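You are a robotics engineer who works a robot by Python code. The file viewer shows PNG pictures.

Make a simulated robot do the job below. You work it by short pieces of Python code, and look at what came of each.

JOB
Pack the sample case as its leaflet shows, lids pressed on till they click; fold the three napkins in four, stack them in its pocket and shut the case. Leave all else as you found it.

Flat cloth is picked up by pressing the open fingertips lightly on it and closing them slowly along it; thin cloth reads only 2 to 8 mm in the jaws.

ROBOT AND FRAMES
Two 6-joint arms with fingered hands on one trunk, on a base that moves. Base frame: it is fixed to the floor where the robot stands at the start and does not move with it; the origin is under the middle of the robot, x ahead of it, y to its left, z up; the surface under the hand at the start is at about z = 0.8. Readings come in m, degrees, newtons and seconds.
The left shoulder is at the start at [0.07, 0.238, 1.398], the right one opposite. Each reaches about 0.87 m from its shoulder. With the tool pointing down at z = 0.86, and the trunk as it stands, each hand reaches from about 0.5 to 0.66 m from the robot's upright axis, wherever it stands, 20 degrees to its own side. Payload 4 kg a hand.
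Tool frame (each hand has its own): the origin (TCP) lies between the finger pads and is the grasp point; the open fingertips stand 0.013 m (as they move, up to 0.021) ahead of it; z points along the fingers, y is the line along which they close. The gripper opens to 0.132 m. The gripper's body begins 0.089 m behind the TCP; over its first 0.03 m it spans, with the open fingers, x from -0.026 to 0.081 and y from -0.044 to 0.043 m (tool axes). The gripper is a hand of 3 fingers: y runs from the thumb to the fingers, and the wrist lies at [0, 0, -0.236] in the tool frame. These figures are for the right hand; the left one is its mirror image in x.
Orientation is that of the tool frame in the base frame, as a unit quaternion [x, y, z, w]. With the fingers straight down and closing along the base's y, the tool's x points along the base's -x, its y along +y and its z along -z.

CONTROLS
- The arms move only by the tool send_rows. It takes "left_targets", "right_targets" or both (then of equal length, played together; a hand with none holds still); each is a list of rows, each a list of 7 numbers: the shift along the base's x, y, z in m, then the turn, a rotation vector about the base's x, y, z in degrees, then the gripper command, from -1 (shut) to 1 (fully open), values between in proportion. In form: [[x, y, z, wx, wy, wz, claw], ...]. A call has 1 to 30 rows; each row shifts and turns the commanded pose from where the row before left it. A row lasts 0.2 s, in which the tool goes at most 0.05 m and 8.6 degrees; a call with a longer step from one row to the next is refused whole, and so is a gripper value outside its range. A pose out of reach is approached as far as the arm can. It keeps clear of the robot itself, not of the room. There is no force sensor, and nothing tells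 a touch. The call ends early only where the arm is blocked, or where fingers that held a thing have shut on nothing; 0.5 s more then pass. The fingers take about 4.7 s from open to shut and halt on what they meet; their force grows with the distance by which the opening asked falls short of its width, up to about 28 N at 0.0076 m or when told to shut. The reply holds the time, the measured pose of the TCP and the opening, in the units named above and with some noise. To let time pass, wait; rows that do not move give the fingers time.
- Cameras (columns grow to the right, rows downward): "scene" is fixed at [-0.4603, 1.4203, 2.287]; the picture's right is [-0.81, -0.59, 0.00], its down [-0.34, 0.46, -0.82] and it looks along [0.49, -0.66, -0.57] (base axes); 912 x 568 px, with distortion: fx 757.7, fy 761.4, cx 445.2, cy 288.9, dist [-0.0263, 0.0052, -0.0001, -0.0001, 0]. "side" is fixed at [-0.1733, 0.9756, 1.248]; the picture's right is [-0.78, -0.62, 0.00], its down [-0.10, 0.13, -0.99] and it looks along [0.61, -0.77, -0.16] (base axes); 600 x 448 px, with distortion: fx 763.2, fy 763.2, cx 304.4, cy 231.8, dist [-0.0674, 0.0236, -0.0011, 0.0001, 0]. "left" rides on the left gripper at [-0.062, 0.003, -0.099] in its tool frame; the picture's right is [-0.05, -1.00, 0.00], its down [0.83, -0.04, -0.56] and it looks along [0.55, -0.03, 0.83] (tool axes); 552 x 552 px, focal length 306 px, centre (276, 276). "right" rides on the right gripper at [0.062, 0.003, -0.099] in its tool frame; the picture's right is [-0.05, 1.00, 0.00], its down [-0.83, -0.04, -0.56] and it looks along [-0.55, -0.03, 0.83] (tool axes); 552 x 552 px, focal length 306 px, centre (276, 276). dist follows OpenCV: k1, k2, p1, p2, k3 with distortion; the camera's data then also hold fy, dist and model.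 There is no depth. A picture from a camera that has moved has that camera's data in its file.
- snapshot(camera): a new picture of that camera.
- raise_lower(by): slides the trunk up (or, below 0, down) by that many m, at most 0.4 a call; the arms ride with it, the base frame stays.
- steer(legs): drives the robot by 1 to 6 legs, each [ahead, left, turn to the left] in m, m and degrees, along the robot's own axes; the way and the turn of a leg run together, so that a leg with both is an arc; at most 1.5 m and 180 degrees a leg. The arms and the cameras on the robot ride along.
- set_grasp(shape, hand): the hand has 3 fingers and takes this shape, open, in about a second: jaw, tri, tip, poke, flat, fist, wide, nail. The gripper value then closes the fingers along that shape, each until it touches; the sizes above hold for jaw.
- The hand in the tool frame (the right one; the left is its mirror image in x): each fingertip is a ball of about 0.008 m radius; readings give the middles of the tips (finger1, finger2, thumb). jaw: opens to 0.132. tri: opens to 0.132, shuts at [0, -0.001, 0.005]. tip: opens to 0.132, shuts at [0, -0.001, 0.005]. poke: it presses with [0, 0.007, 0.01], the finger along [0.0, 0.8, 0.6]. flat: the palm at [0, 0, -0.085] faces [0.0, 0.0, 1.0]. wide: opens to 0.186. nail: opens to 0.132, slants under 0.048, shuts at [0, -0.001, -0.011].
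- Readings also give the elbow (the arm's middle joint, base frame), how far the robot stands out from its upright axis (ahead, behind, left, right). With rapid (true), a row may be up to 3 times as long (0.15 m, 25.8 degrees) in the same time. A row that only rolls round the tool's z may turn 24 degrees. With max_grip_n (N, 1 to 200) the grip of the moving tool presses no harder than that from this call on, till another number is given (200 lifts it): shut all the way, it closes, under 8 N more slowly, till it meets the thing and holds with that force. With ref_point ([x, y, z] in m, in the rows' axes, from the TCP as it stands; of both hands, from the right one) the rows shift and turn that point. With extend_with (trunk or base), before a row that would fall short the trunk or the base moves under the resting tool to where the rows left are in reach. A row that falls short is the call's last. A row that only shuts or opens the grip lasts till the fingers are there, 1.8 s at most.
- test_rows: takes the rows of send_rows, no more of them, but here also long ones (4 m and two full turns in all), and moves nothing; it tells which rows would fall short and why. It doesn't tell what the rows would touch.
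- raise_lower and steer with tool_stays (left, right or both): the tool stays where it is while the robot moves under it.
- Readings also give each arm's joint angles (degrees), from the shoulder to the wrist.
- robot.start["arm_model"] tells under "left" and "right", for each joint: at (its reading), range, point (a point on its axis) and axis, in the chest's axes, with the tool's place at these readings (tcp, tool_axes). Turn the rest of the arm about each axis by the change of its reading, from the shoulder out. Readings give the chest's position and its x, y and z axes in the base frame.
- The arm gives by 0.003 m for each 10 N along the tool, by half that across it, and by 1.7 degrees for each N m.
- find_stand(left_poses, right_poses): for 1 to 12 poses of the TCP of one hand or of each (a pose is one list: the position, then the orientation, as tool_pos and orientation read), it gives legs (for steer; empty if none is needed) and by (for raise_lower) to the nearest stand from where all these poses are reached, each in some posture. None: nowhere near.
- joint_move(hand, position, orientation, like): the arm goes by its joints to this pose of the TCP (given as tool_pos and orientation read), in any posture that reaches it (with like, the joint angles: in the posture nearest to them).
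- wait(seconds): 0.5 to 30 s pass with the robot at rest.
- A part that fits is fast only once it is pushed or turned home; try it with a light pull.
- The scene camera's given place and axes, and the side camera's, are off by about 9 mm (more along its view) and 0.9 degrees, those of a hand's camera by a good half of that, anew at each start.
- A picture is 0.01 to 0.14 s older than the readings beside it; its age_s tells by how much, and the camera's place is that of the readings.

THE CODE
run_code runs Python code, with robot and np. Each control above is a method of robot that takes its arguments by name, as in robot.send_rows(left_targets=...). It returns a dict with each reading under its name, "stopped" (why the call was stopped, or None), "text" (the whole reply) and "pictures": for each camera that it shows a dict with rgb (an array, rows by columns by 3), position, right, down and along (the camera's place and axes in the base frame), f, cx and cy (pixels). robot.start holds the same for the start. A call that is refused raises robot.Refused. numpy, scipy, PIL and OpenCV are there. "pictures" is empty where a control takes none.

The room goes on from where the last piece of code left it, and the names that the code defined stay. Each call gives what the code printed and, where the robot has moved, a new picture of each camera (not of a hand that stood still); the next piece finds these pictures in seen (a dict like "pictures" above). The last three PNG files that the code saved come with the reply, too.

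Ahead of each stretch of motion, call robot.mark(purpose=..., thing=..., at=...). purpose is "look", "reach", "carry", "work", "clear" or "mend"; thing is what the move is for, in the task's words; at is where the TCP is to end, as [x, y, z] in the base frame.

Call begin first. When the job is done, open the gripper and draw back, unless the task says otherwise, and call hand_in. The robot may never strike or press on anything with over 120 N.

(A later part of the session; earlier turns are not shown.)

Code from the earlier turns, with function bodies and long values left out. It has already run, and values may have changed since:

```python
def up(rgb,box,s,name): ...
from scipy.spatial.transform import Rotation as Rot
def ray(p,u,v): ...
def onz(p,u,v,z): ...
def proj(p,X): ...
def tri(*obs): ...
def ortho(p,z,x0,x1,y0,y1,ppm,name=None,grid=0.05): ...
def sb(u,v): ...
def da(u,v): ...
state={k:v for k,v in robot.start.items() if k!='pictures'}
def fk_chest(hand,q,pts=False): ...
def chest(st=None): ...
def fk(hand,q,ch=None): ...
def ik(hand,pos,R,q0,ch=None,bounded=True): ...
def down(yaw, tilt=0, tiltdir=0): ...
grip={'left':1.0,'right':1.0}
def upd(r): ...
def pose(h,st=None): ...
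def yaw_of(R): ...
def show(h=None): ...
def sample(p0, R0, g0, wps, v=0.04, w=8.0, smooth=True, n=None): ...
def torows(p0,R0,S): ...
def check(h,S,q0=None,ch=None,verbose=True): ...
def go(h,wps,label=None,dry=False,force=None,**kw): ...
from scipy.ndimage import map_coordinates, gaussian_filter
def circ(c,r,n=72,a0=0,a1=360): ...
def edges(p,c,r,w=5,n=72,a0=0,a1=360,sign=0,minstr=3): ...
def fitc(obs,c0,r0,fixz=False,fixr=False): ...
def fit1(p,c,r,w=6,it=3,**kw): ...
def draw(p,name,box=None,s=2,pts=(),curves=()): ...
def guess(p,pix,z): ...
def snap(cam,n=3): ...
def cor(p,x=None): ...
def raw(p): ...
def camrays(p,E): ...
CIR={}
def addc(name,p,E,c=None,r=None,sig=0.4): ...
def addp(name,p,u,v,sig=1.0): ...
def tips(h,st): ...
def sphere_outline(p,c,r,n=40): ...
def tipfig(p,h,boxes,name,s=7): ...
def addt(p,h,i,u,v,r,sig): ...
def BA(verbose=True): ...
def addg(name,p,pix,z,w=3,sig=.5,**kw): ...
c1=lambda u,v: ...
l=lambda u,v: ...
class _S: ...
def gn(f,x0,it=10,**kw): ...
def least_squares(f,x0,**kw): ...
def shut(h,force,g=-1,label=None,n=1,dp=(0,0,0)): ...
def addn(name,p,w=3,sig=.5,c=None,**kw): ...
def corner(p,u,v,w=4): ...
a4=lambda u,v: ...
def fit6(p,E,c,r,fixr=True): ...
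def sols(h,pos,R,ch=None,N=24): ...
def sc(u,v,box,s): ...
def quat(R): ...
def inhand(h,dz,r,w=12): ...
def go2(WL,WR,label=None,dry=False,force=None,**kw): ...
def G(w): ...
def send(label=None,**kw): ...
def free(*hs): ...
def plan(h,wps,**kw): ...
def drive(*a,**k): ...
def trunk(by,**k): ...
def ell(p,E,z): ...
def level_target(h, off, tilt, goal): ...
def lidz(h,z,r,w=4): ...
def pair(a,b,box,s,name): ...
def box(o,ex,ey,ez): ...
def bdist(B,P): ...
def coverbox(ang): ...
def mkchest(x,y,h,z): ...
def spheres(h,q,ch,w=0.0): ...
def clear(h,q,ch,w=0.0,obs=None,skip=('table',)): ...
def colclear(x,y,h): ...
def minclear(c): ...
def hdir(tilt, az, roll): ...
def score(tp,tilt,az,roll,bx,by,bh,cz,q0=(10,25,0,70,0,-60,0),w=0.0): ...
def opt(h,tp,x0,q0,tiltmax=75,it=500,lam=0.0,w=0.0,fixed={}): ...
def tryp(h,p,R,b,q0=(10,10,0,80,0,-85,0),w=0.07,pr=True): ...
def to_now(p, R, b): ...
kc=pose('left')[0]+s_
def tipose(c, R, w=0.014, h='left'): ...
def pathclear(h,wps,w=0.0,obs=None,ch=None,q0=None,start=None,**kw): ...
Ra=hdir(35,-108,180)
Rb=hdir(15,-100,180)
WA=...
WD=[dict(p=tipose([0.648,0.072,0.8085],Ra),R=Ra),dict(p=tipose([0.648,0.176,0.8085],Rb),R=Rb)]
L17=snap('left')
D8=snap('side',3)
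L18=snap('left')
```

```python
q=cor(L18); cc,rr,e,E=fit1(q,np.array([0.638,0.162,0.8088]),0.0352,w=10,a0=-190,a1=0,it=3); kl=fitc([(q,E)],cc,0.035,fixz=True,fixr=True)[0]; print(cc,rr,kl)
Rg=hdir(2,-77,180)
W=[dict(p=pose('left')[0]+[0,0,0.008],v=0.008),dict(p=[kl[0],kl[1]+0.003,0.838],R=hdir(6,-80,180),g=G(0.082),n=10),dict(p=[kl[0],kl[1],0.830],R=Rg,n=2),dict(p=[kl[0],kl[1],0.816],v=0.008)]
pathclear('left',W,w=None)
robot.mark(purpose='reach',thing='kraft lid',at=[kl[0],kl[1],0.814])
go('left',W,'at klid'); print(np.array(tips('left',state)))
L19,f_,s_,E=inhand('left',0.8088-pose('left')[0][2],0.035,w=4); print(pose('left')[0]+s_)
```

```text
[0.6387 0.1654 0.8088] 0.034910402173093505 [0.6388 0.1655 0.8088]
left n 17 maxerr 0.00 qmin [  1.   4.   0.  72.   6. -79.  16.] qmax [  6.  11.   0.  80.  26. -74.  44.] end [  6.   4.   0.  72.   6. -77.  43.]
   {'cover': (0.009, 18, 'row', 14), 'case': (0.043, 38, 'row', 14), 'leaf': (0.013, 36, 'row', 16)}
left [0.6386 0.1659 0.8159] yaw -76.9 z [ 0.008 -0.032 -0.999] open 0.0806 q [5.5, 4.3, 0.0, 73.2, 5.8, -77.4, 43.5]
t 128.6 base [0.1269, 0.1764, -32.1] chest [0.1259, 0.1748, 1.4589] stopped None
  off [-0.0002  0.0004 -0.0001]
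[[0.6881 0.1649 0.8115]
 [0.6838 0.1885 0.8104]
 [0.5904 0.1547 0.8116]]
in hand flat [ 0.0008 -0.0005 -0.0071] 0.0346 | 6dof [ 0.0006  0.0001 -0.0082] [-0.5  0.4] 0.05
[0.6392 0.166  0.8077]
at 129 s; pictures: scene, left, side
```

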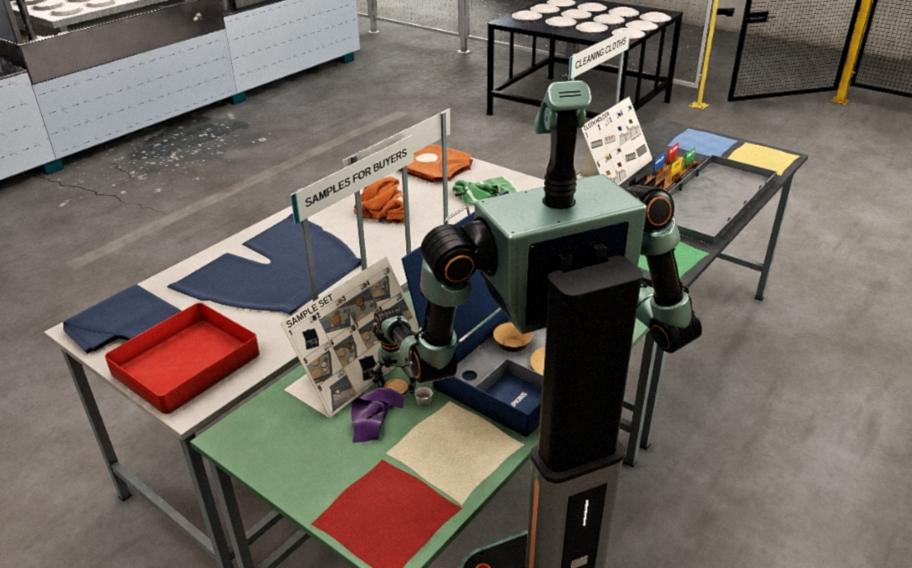

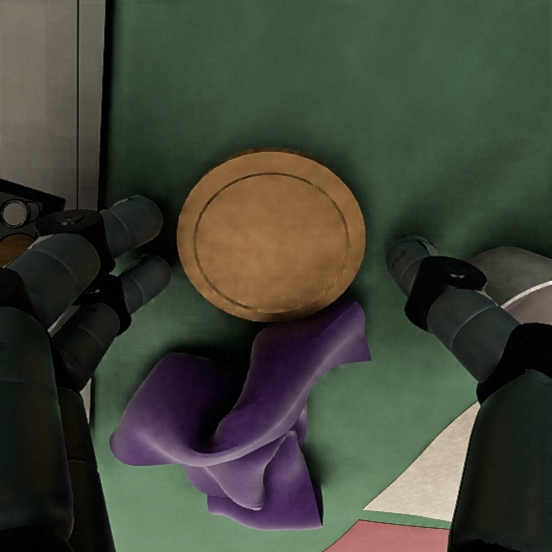

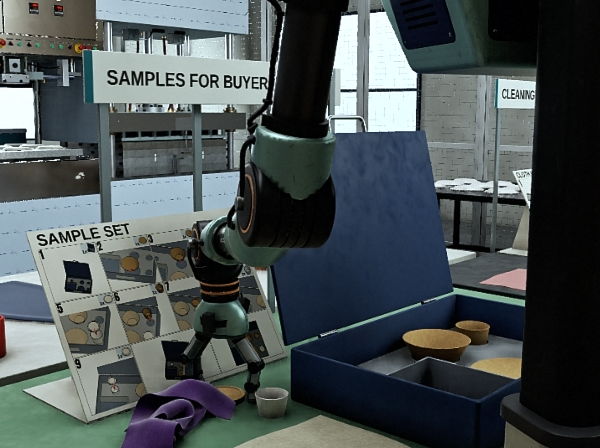

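```python
free(); Rg=hdir(0.6,-77,180); Rg=Rg@Rot.from_euler('x',-0.6,degrees=True).as_matrix(); print((Rg@[0,-.043,.004])[2],(Rg@[.012,.041,.005])[2],(Rg@[-.012,.041,.005])[2])
go('left',[dict(p=[0.6392,0.1660,0.8122],R=Rg,n=2,g=G(0.077))],'x',smooth=False); print(np.array(tips('left',state)))
send('x',left_targets=[[0,0,0,0,0,0,G(0.0638)]],max_grip_n=8); show('left'); print(np.array(tips('left',state)))
robot.mark(purpose='carry',thing='kraft lid',at=[kc[0],kc[1],0.858])
go('left',[dict(p=[0.639,0.166,0.826],v=0.007),dict(p=[0.636,0.175,0.85],v=0.02)],'klid up'); print(state['left_fingertips'])
L20,f_,s_,E=inhand('left',-0.006,0.035,w=5)
```

```text
-0.004449823394441865 -0.0046957935104732455 -0.004444470691683346
left [0.6396 0.1652 0.8142] yaw -77.1 z [ 0.016 -0.015 -1.   ] open 0.0663 q [6.0, 3.7, 0.0, 72.3, 4.1, -77.1, 43.9]
t 129.5 base [0.1269, 0.1764, -32.1] chest [0.1251, 0.1745, 1.459] stopped None
  off [ 0.0004 -0.0008  0.002 ]
[[0.6831 0.1626 0.81  ]
 [0.6789 0.1867 0.8093]
 [0.5993 0.1555 0.8095]]
left [0.6402 0.1652 0.8146] yaw -77.1 z [ 0.011 -0.006 -1.   ] open 0.0626 q [6.5, 3.6, 0.0, 71.8, 3.7, -77.5, 43.9]
t 130.4 base [0.1269, 0.1764, -32.1] chest [0.1251, 0.1747, 1.4589] stopped None
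[[0.6819 0.1624 0.8103]
 [0.6763 0.1858 0.8093]
 [0.6014 0.1564 0.81  ]]
left [0.6362 0.1746 0.8505] yaw -77.1 z [ 0.011 -0.006 -1.   ] open 0.0632 q [3.2, 5.0, 0.0, 82.3, 5.0, -84.7, 44.4]
t 131.9 base [0.1269, 0.1764, -32.1] chest [0.1258, 0.1748, 1.4589] stopped None
  off [ 0.0002 -0.0004  0.0005]
[[-0.012, 0.04, 0.0048], [0.0114, 0.0413, 0.0051], [-0.0006, -0.0418, 0.0035]]
in hand flat [-0.0002  0.0005 -0.006 ] 0.0345 | 6dof [-0.001   0.0017 -0.0096] [-0.  -3.4] 0.07
at 132 s; pictures: scene, left, side
```

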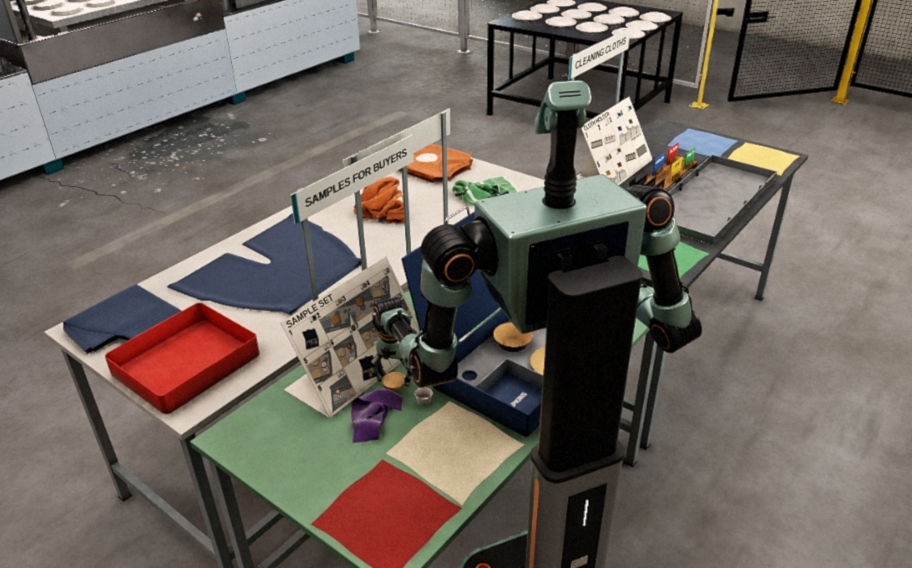

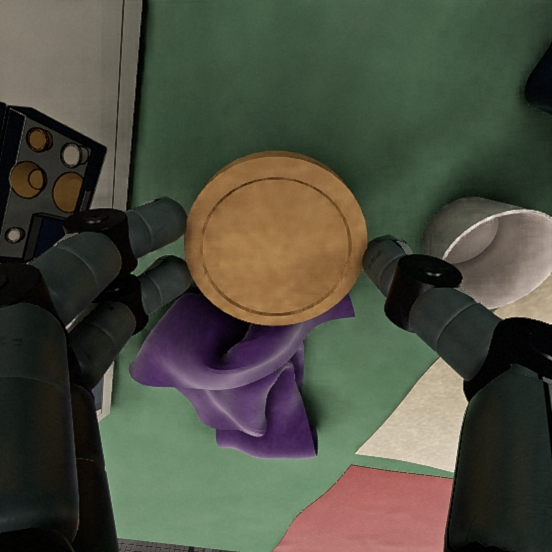

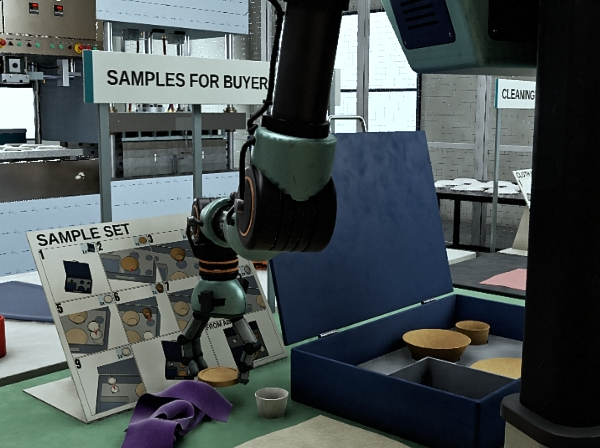

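```python
B2=(0.0,-0.29,-31)
p,R=to_now([0.375,-0.225,0.935],down(270),B2)
W=[dict(p=[0.615,0.205,0.895],R=down(279)),dict(p=[0.56,0.235,0.93]),dict(p=p,R=R)]
pathclear('left',W,w=0.064,v=0.03)
go('left',W,'x',v=0.03)
_=inhand('left',-0.009,0.035,w=4)
```

```text
left n 8 maxerr 0.00 qmin [-23.   4.   0.  85.   4. -99.  33.] qmax [  2.  11.   0. 121.  11. -87.  45.] end [-23.   4.   0. 121.   4. -99.  33.]
   {'cover': (0.018, 18, 'row', 0), 'case': (0.061, 38, 'row', 0), 'leaf': (0.049, 36, 'row', 0)}
left [0.5027 0.2327 0.935 ] yaw -90.6 z [ 0.003 -0.    -1.   ] open 0.0636 q [-23.0, 3.7, 0.0, 121.9, 3.4, -98.6, 33.4]
t 134.7 base [0.1269, 0.1764, -32.1] chest [0.1251, 0.1752, 1.4589] stopped None
  off [-0.0004 -0.0015 -0.    ]
in hand flat [ 0.0002 -0.0004 -0.009 ] 0.0348 | 6dof [ 0.0002 -0.0002 -0.0093] [0.2 0.6] 0.29
at 135 s; pictures: scene, left, side
```

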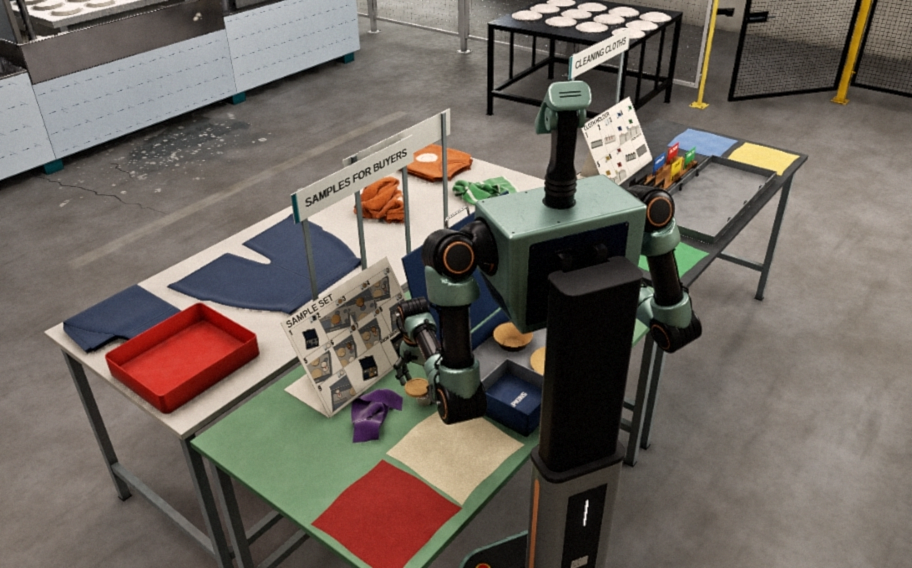

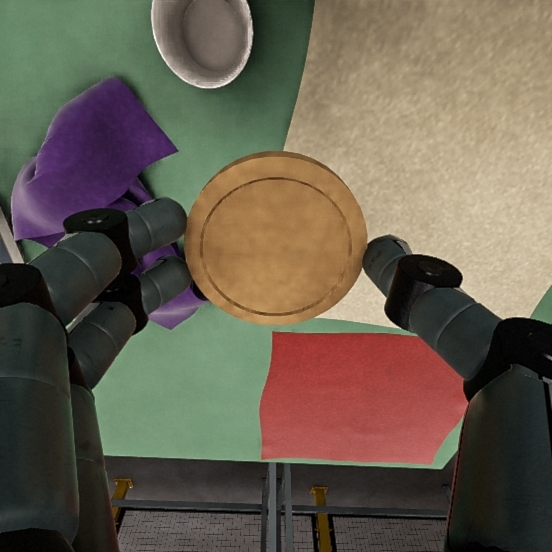

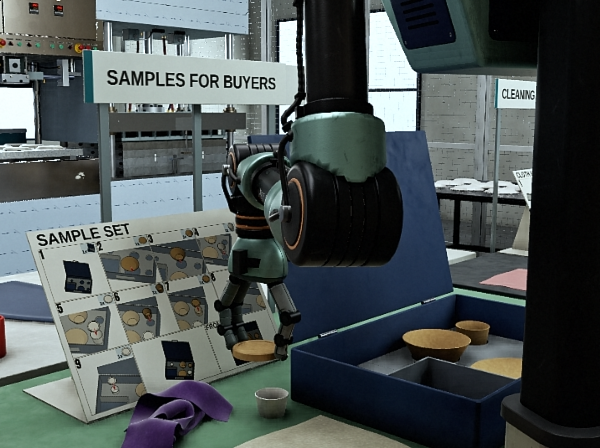

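```python
drive(*B2)
go('left',[dict(p=[kc[0]-0.012,kc[1]+0.03,0.925],R=down(270)),dict(p=[kc[0],kc[1]+0.008,0.893])],'klid over',v=0.03)
L21=snap('left',5); q=cor(L21); p=pose('left')[0]
draw(q,'a.png',(160,120,400,350),5.5,curves=[circ(kc,0.0316)])
```

```text
left [ 0.3765 -0.2253  0.9352] yaw -89.1 z [ 0.001 -0.001 -1.   ] open 0.0636 q [-23.1, 4.1, 0.0, 121.9, 3.8, -98.6, 33.2]
right [ 0.1236 -0.6851  0.9748] yaw -120.5 z [ 0.002  0.004 -1.   ] open 0.0918 q [-20.1, 13.9, 0.0, 126.4, 13.7, -105.3, 8.9]
t 138.1 base [-0.0034, -0.2935, -30.1] chest [0.0011, -0.2973, 1.4589] stopped None
left [ 0.4538 -0.3089  0.8929] yaw -90.1 z [-0.003  0.    -1.   ] open 0.0636 q [-3.3, -3.9, 0.0, 97.2, -3.8, -94.0, 29.5]
t 139.8 base [-0.0034, -0.2935, -30.1] chest [0.0018, -0.2967, 1.4589] stopped None
  off [-0.      0.0006 -0.0001]
at 140 s; pictures: scene, right, left, side, a.png
```

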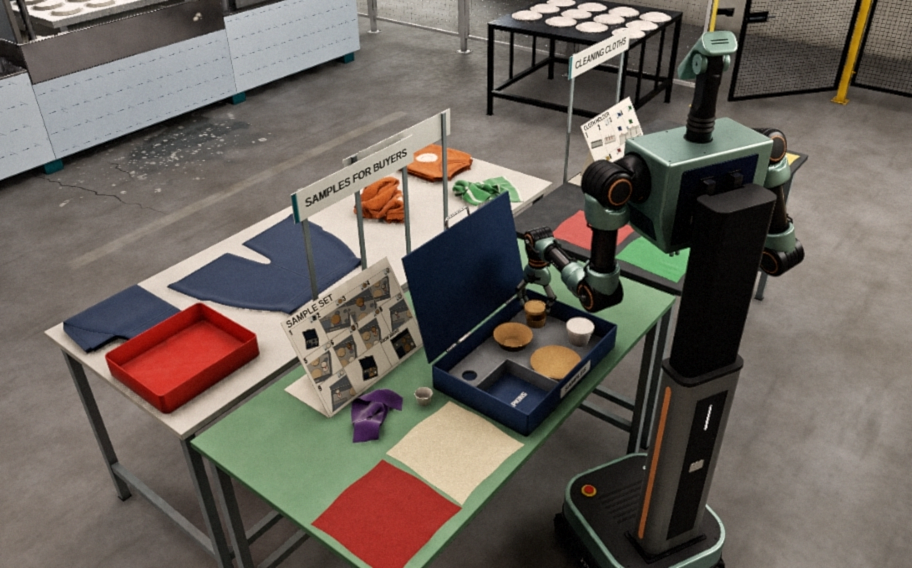

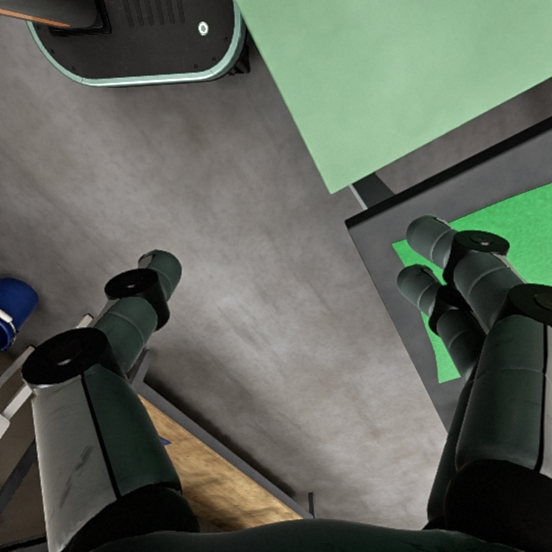

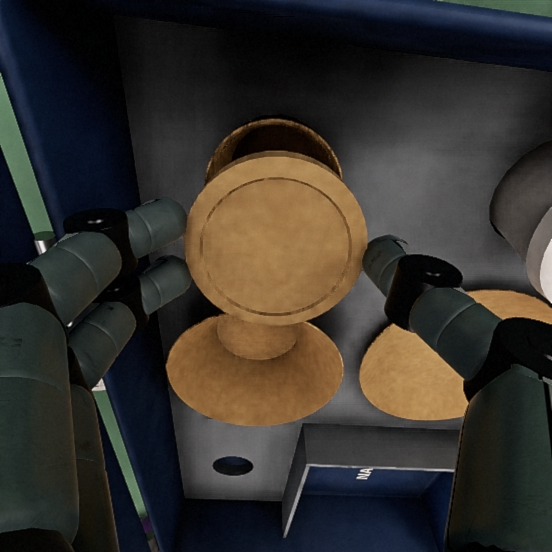

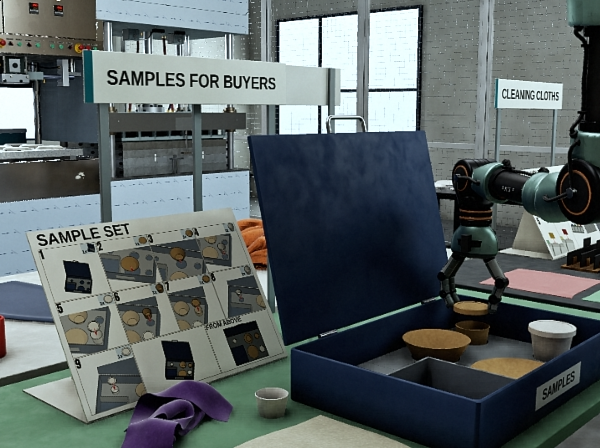

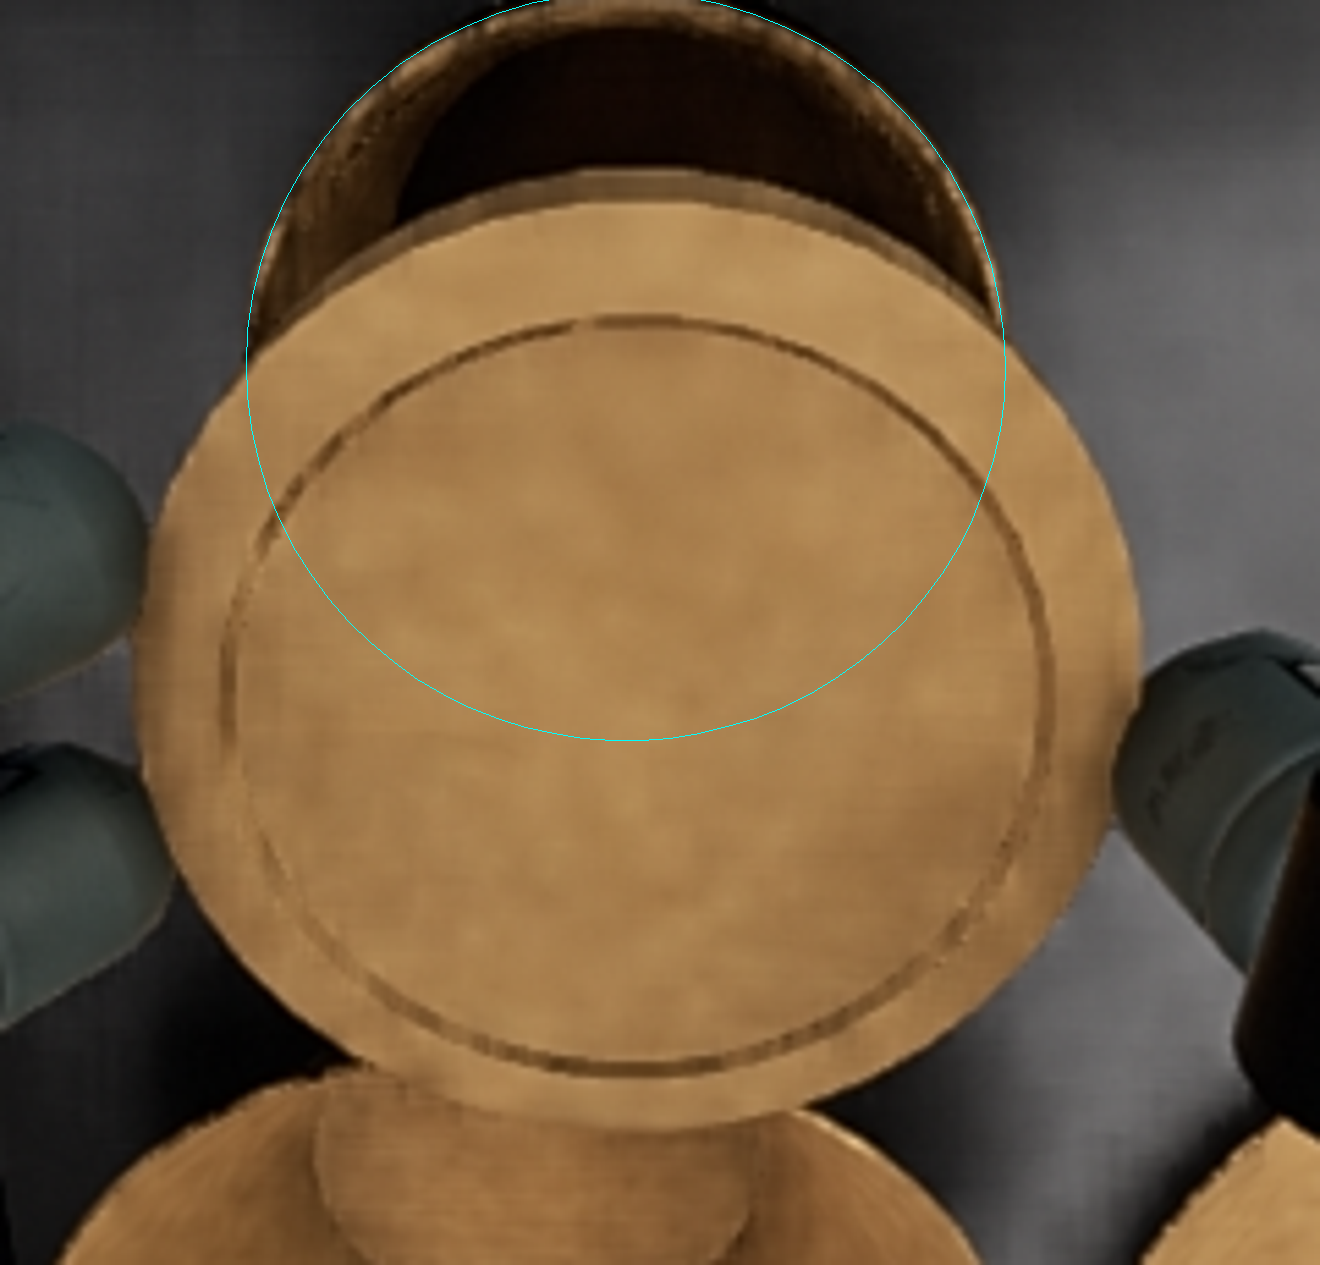

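```python
def fitlid(q,pix,z,r):
    E=np.array(pix,float); c,_=guess(q,E,z); c6,t6,_=fit6(q,E,c,r)
    for it in range(2):
        n=np.r_[np.radians(t6),1]; n/=np.linalg.norm(n); a=np.cross([0,1,0],n); a/=np.linalg.norm(a); b=np.cross(n,a)
        t=np.linspace(0,2*np.pi,90,endpoint=False); X=c6+r*(np.outer(np.cos(t),a)+np.outer(np.sin(t),b)); uv=proj(q,X); cc=proj(q,c6)[0]
        tg=np.roll(uv,-1,0)-np.roll(uv,1,0); nn=np.c_[tg[:,1],-tg[:,0]]; nn/=np.linalg.norm(nn,axis=1)[:,None]
        im=gaussian_filter(q['rgb'].astype(float),(.6,.6,0)); s=np.arange(-2,2.01,.2); E=[]
        for u,m in zip(uv,nn):
            P_=u+s[:,None]*m; v=np.stack([map_coordinates(im[...,k],[P_[:,1],P_[:,0]],order=3,prefilter=False) for k in range(3)],1); g=np.linalg.norm(np.gradient(v,axis=0),axis=1)*5; i=g.argmax()
            if 0<i<len(s)-1 and g[i]>4: E.append(P_[i])
        E=np.array(E); c6,t6,e=fit6(q,E,c6,r)
    print('lid',c6.round(4),t6.round(1),round(e,2),len(E)); return c6,t6,E
pix=[sc(u,v,(160,120),5.5) for u,v in[(133,660),(640,203),(1140,650),(630,1131),(300,322),(985,327),(270,1003),(990,1005)]]
c6,t6,E=fitlid(q,pix,0.884,0.035); print(c6-p)
T,RT=level_target('left',c6-p,t6,[kc[0],kc[1],0.8525]); print(T,RT[:,2])
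free()
go('left',[dict(p=T+[0,0,0.012],R=RT,v=0.012),dict(p=T,v=0.004)],'klid on')
L22,f_,s_,E=inhand('left',-0.009,0.035,w=4); print('lid at',pose('left')[0]+s_)
draw(cor(L22),'a.png',(160,120,400,350),5,pts=[E])
D9=snap('side',4); draw(cor(D9),'b.png',(425,280,525,360),10,curves=[circ(kc,0.0316)])
```

```text
lid [ 0.4526 -0.3068  0.8827] [-0.3 -4.7] 0.07 87
[-0.0012  0.0021 -0.0102]
[ 0.4551 -0.3188  0.8628] [-0.0087 -0.0812 -0.9967]
left [ 0.4561 -0.3191  0.8623] yaw -90.1 z [-0.003 -0.082 -0.997] open 0.0639 q [-3.4, -2.0, 0.0, 91.7, 2.3, -86.1, 29.7]
t 141.5 base [-0.0034, -0.2935, -30.1] chest [0.002, -0.2969, 1.4589] stopped None
  off [ 0.001  -0.0003 -0.0005]
in hand flat [-0.0008  0.001  -0.009 ] 0.0355 | 6dof [-0.0006  0.0002 -0.0072] [0.5 0.4] 0.05
lid at [ 0.4555 -0.3189  0.8551]
at 141 s; pictures: scene, left, side, a.png, b.png
```

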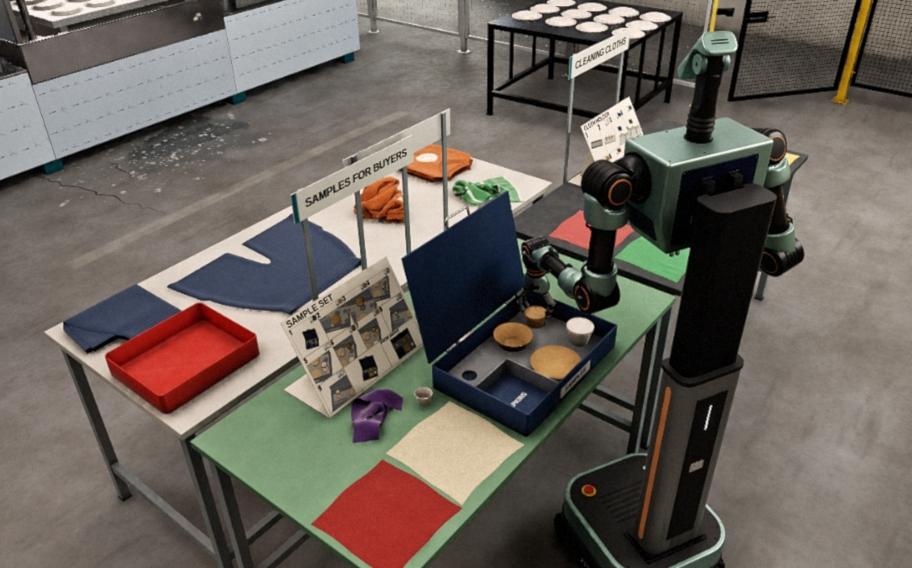

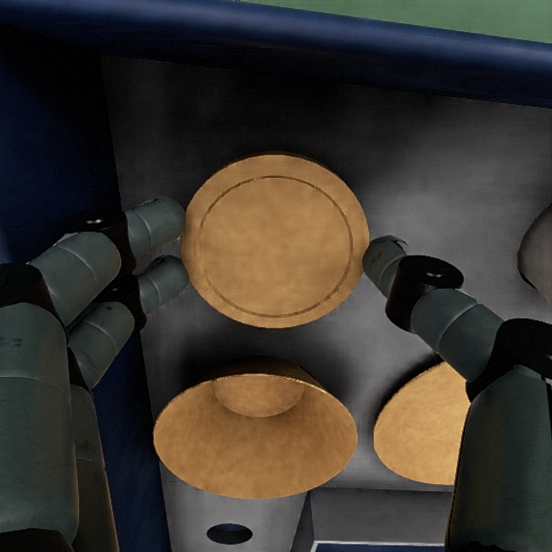

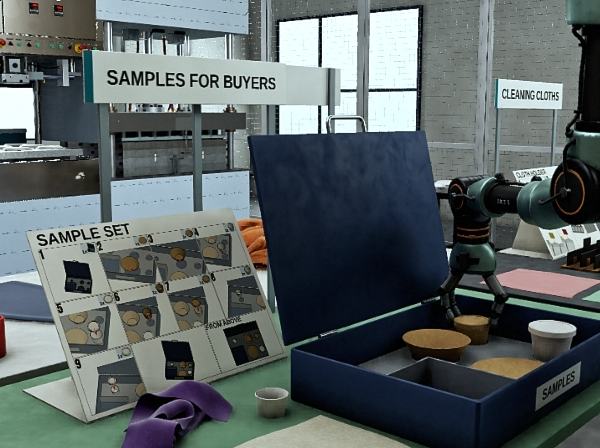

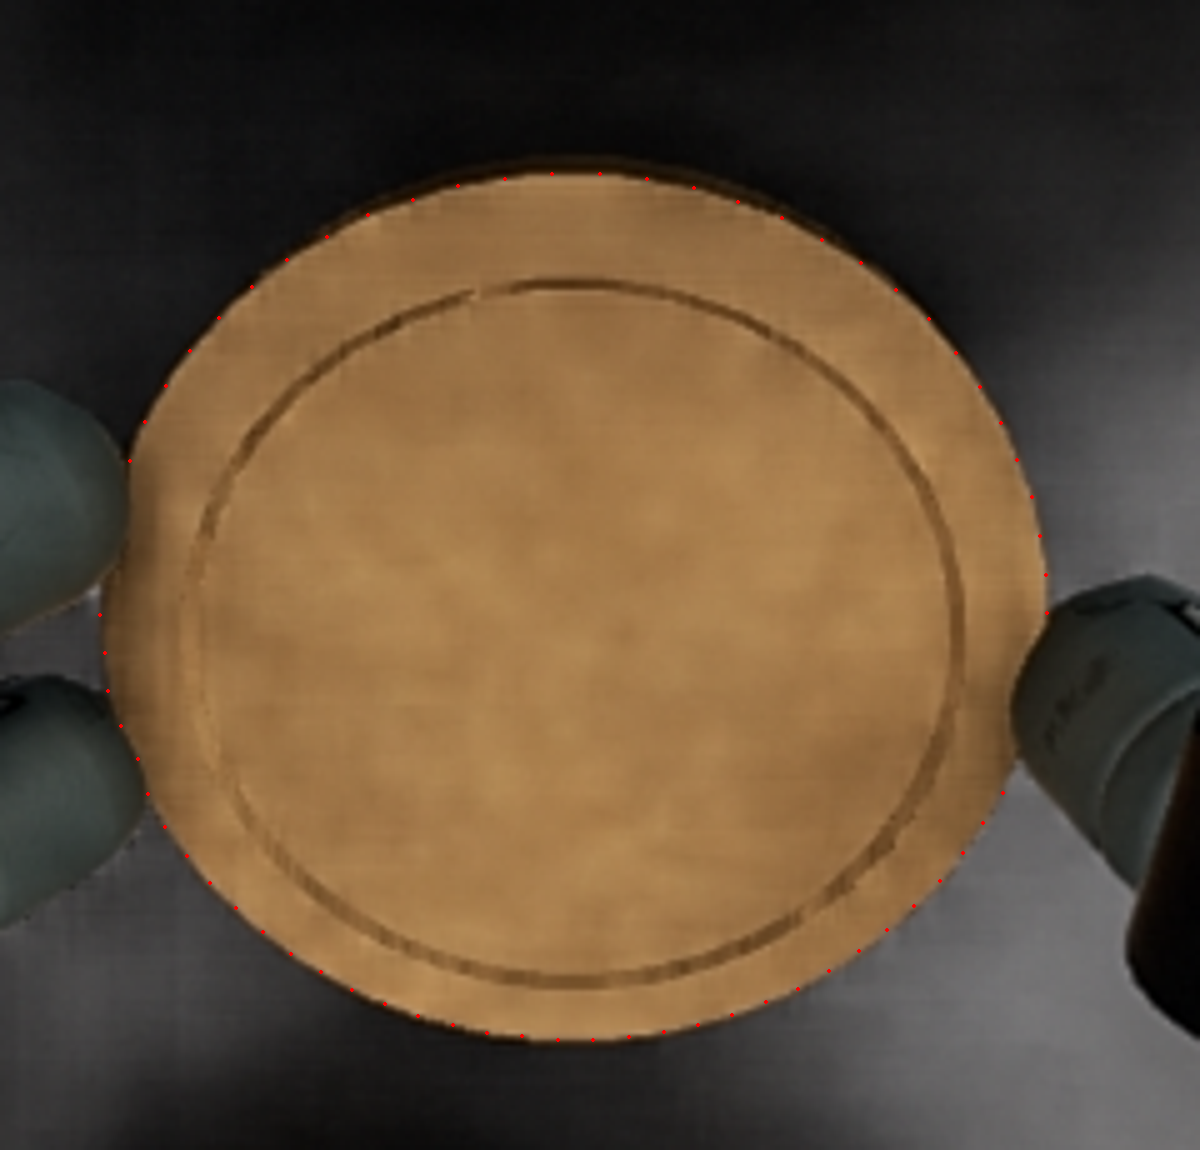

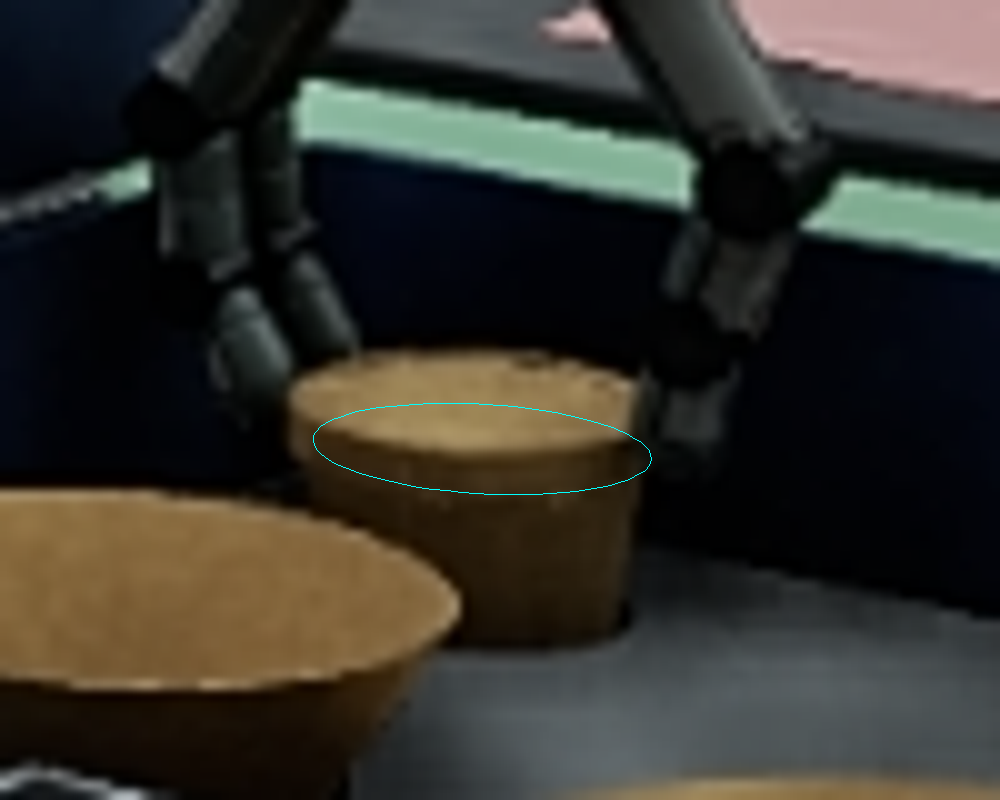

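```python
g=grip['left']
send('x',left_targets=[[-0.0009,0.0007,0.0003,0,0,0,g],[-0.0009,0.0007,0,0,0,0,g],[0,0,-0.0012,0,0,0,g]]); show('left')
L22,f_,s_,E=inhand('left',-0.008,0.035,w=4); print('lid at',pose('left')[0]+s_)
```

```text
left [ 0.4539 -0.3173  0.8614] yaw -90.2 z [-0.003 -0.082 -0.997] open 0.0643 q [-3.8, -2.0, 0.0, 92.0, 2.3, -86.0, 29.6]
t 143.0 base [-0.0034, -0.2935, -30.1] chest [0.0018, -0.2967, 1.4589] stopped None
in hand flat [-0.0008  0.0009 -0.008 ] 0.0356 | 6dof [-0.0007  0.0001 -0.0074] [ 0.4 -2.8] 0.06
lid at [ 0.4532 -0.3172  0.854 ]
at 143 s; pictures: scene, side
```

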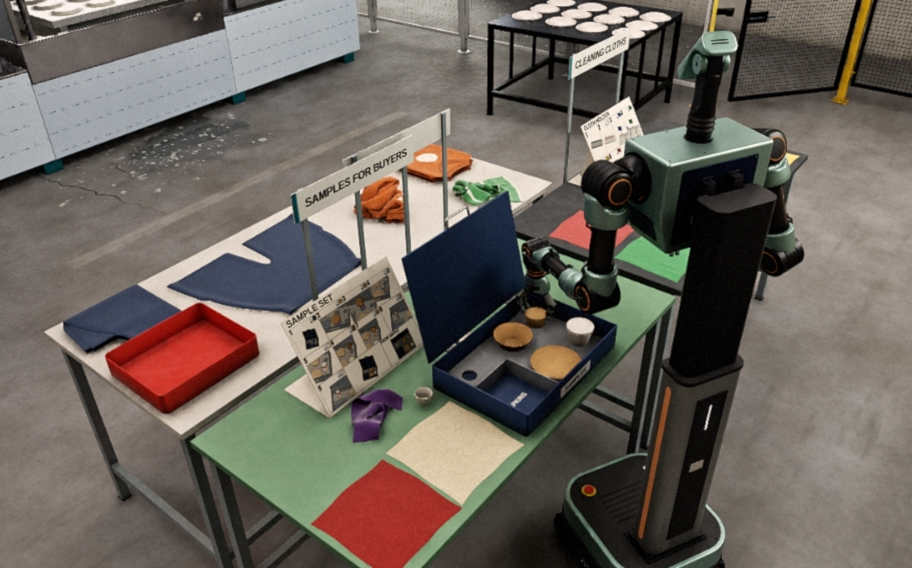

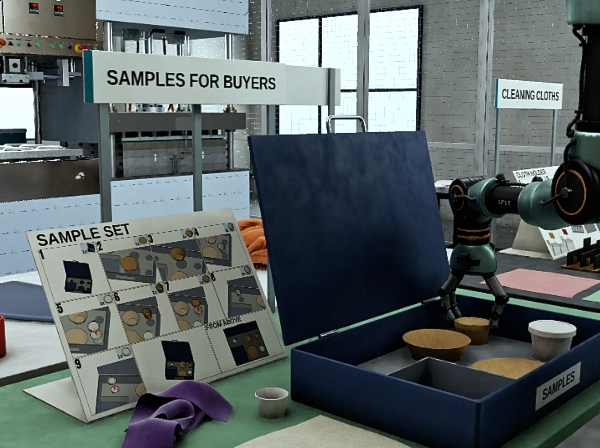

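```python
robot.mark(purpose='work',thing='kraft lid',at=[kc[0],kc[1],0.865])
send('x',left_targets=[[0,0,0,0,0,0,G(0.076)]])
go('left',[dict(p=[0.4535,-0.3173,0.874],R=down(270),n=2,g=G(0.07)),dict(p=[0.4535,-0.3173,0.875],g=G(0.028),n=5)],'over klid')
L23=lidz('left',0.851,0.035)
D9=snap('side',4); draw(cor(D9),'b.png',(425,280,525,360),10,curves=[circ(kc,0.0316)])
```

```text
left [ 0.454  -0.3169  0.8742] yaw -89.8 z [ 0.001 -0.007 -1.   ] open 0.0289 q [-2.7, -4.7, 0.0, 93.2, -4.4, -90.0, 30.0]
t 147.5 base [-0.0034, -0.2935, -30.1] chest [0.0019, -0.2968, 1.4589] stopped None
  off [ 0.0005  0.0004 -0.0008]
lid [ 0.4529 -0.3168  0.8499] [-0.4  0.3] 0.06 flat r 0.0346 tcp z 0.8742 cmd z 0.875
at 148 s; pictures: scene, left, side, b.png
```

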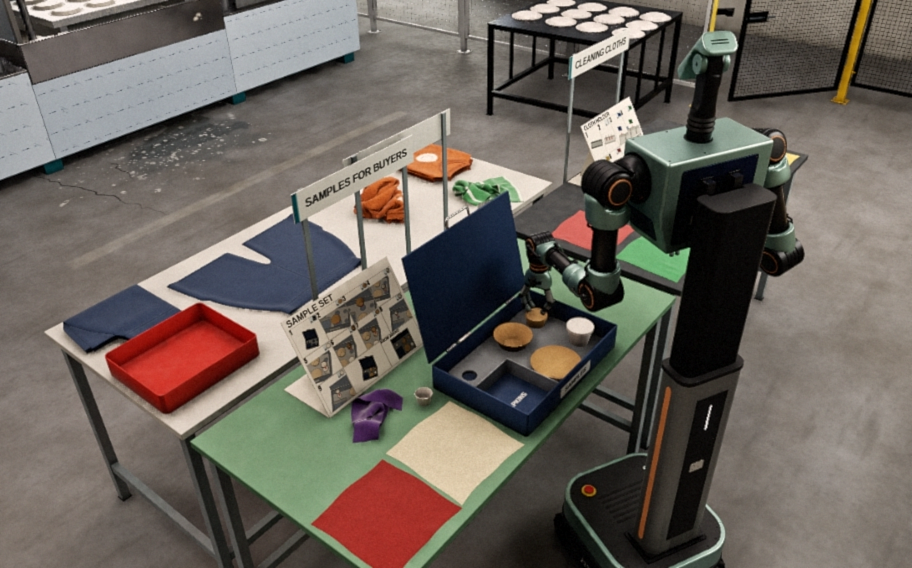

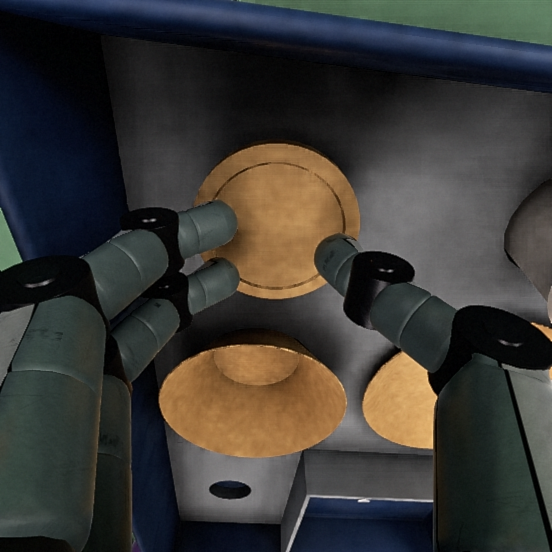

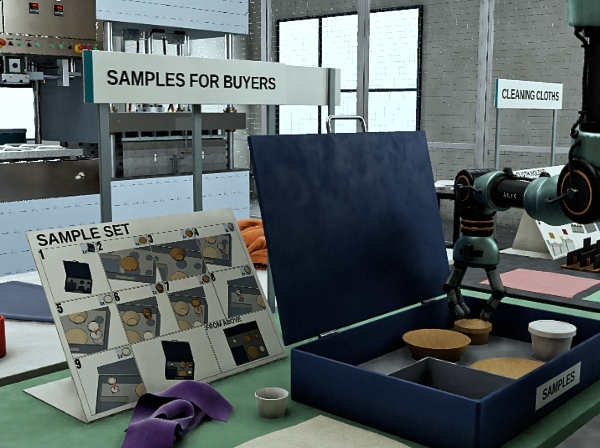

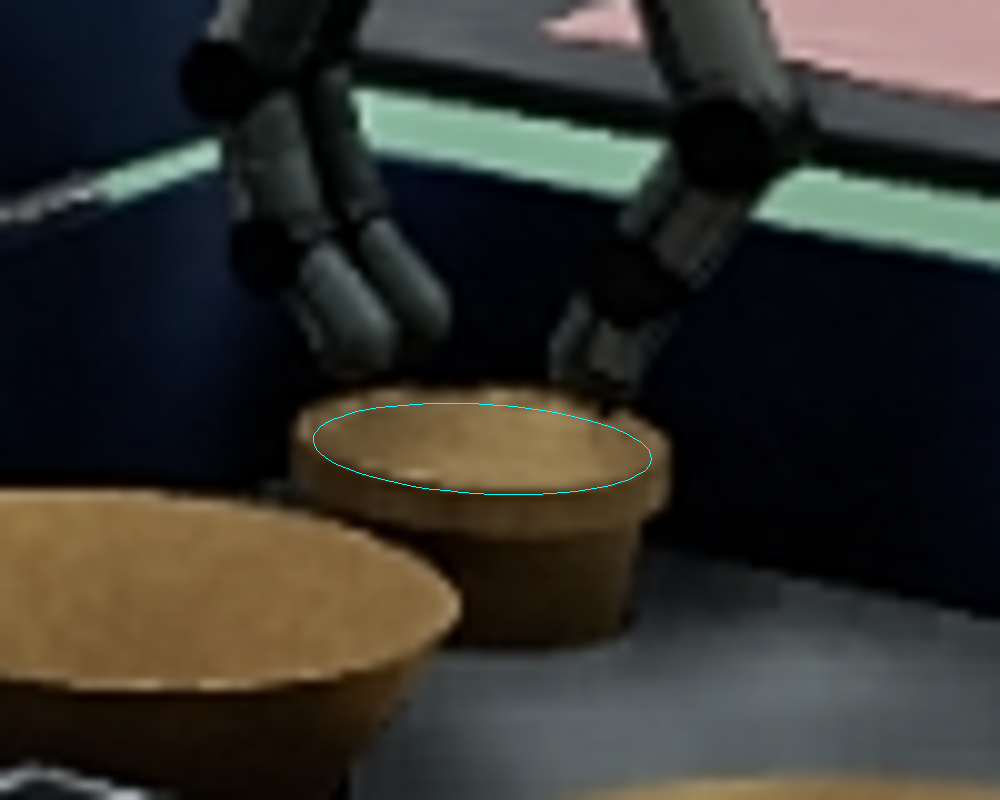

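```python
go('left',[dict(p=[0.4528,-0.3172,0.866],R=down(270),v=0.006),dict(p=[0.4528,-0.3172,0.857],v=0.003),dict(n=1)],'press')
L24=lidz('left',0.849,0.035)
go('left',[dict(p=[0.4528,-0.3172,0.874],v=0.008),dict(p=[0.4528,-0.3172,0.875],g=G(0.08),n=6)],'unload')
L25=lidz('left',0.849,0.035)
D10=snap('side',4); pair(D9,D10,(440,305,505,355),10,'a.png')
```

```text
left [ 0.4538 -0.3175  0.8643] yaw -89.8 z [ 0.004 -0.001 -1.   ] open 0.0292 q [-2.2, -4.7, 0.0, 90.6, -4.7, -88.1, 30.2]
t 149.1 base [-0.0034, -0.2935, -30.1] chest [-0.0008, -0.2967, 1.4591] stopped None
  off [ 0.001  -0.0003  0.0073]
lid [ 0.4528 -0.3168  0.848 ] [-0.6 -0. ] 0.06 flat r 0.0347 tcp z 0.8643 cmd z 0.857
left [ 0.4531 -0.3163  0.8743] yaw -89.8 z [ 0.  0. -1.] open 0.0785 q [-2.7, -4.9, 0.0, 93.1, -4.9, -90.4, 30.0]
t 152.6 base [-0.0034, -0.2935, -30.1] chest [0.0018, -0.2968, 1.4589] stopped None
  off [ 0.0003  0.0009 -0.0007]
lid [ 0.4527 -0.3169  0.8484] [-0.5 -0.1] 0.05 flat r 0.0348 tcp z 0.8743 cmd z 0.875
at 153 s; pictures: scene, left, side, a.png
```

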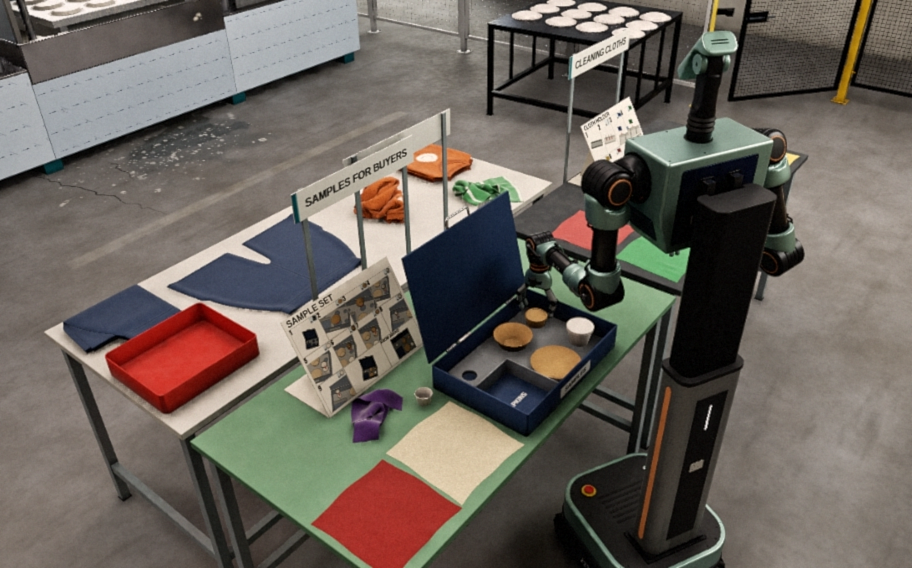

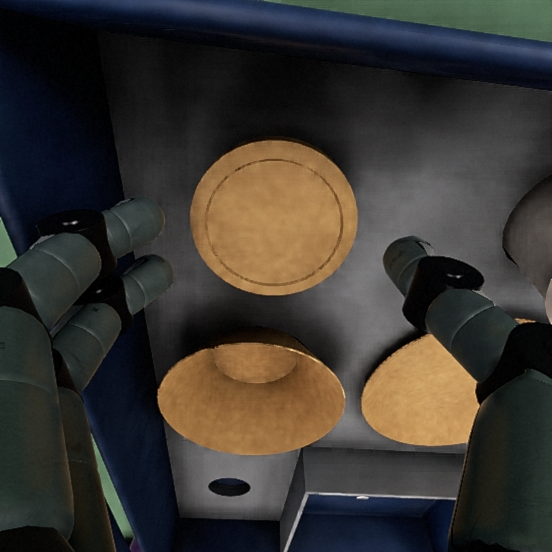

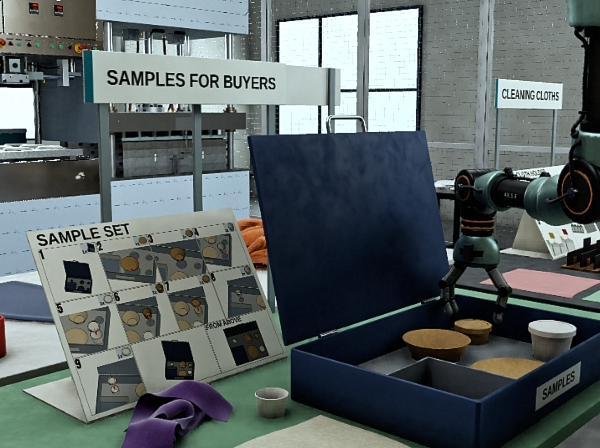

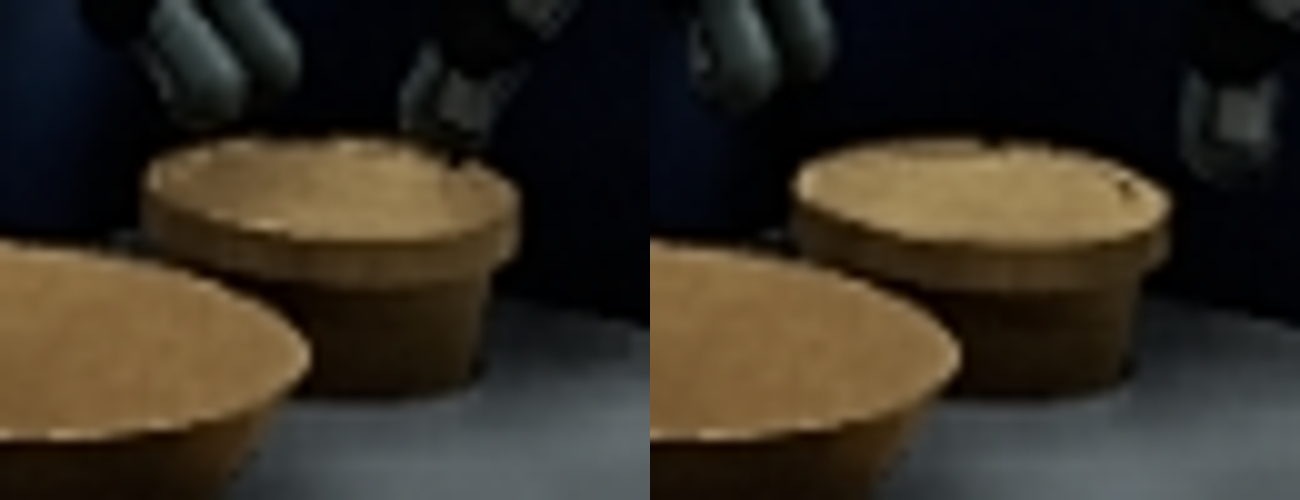

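```python
go('left',[dict(p=[0.4530,-0.3173,0.850],v=0.012,g=G(0.078))],'x')
send('x',left_targets=[[0,0,0,0,0,0,G(0.0645)]],max_grip_n=8)
send('x',left_targets=[[0,0,0.0035,0,0,0,G(0.0645)]]*3); show('left')
L26=lidz('left',0.859,0.035); D11=snap('side',4); pair(D10,D11,(440,300,505,355),10,'a.png')
```

```text
left [ 0.4532 -0.3167  0.85  ] yaw -89.8 z [ 0.  0. -1.] open 0.0789 q [-2.1, -4.6, 0.0, 88.1, -4.5, -85.9, 30.4]
t 153.8 base [-0.0034, -0.2935, -30.1] chest [0.0018, -0.2968, 1.4589] stopped None
  off [0.0002 0.0006 0.    ]
left [ 0.4532 -0.316   0.8606] yaw -89.8 z [ 0.  0. -1.] open 0.0653 q [-2.4, -4.6, 0.0, 90.4, -4.6, -87.9, 30.2]
t 156.0 base [-0.0034, -0.2935, -30.1] chest [0.0018, -0.2968, 1.4589] stopped None
lid [ 0.4513 -0.3163  0.859 ] [-0.2 -0.1] 0.04 flat r 0.035 tcp z 0.8606 cmd z 0.8605
at 156 s; pictures: scene, left, side, a.png
```

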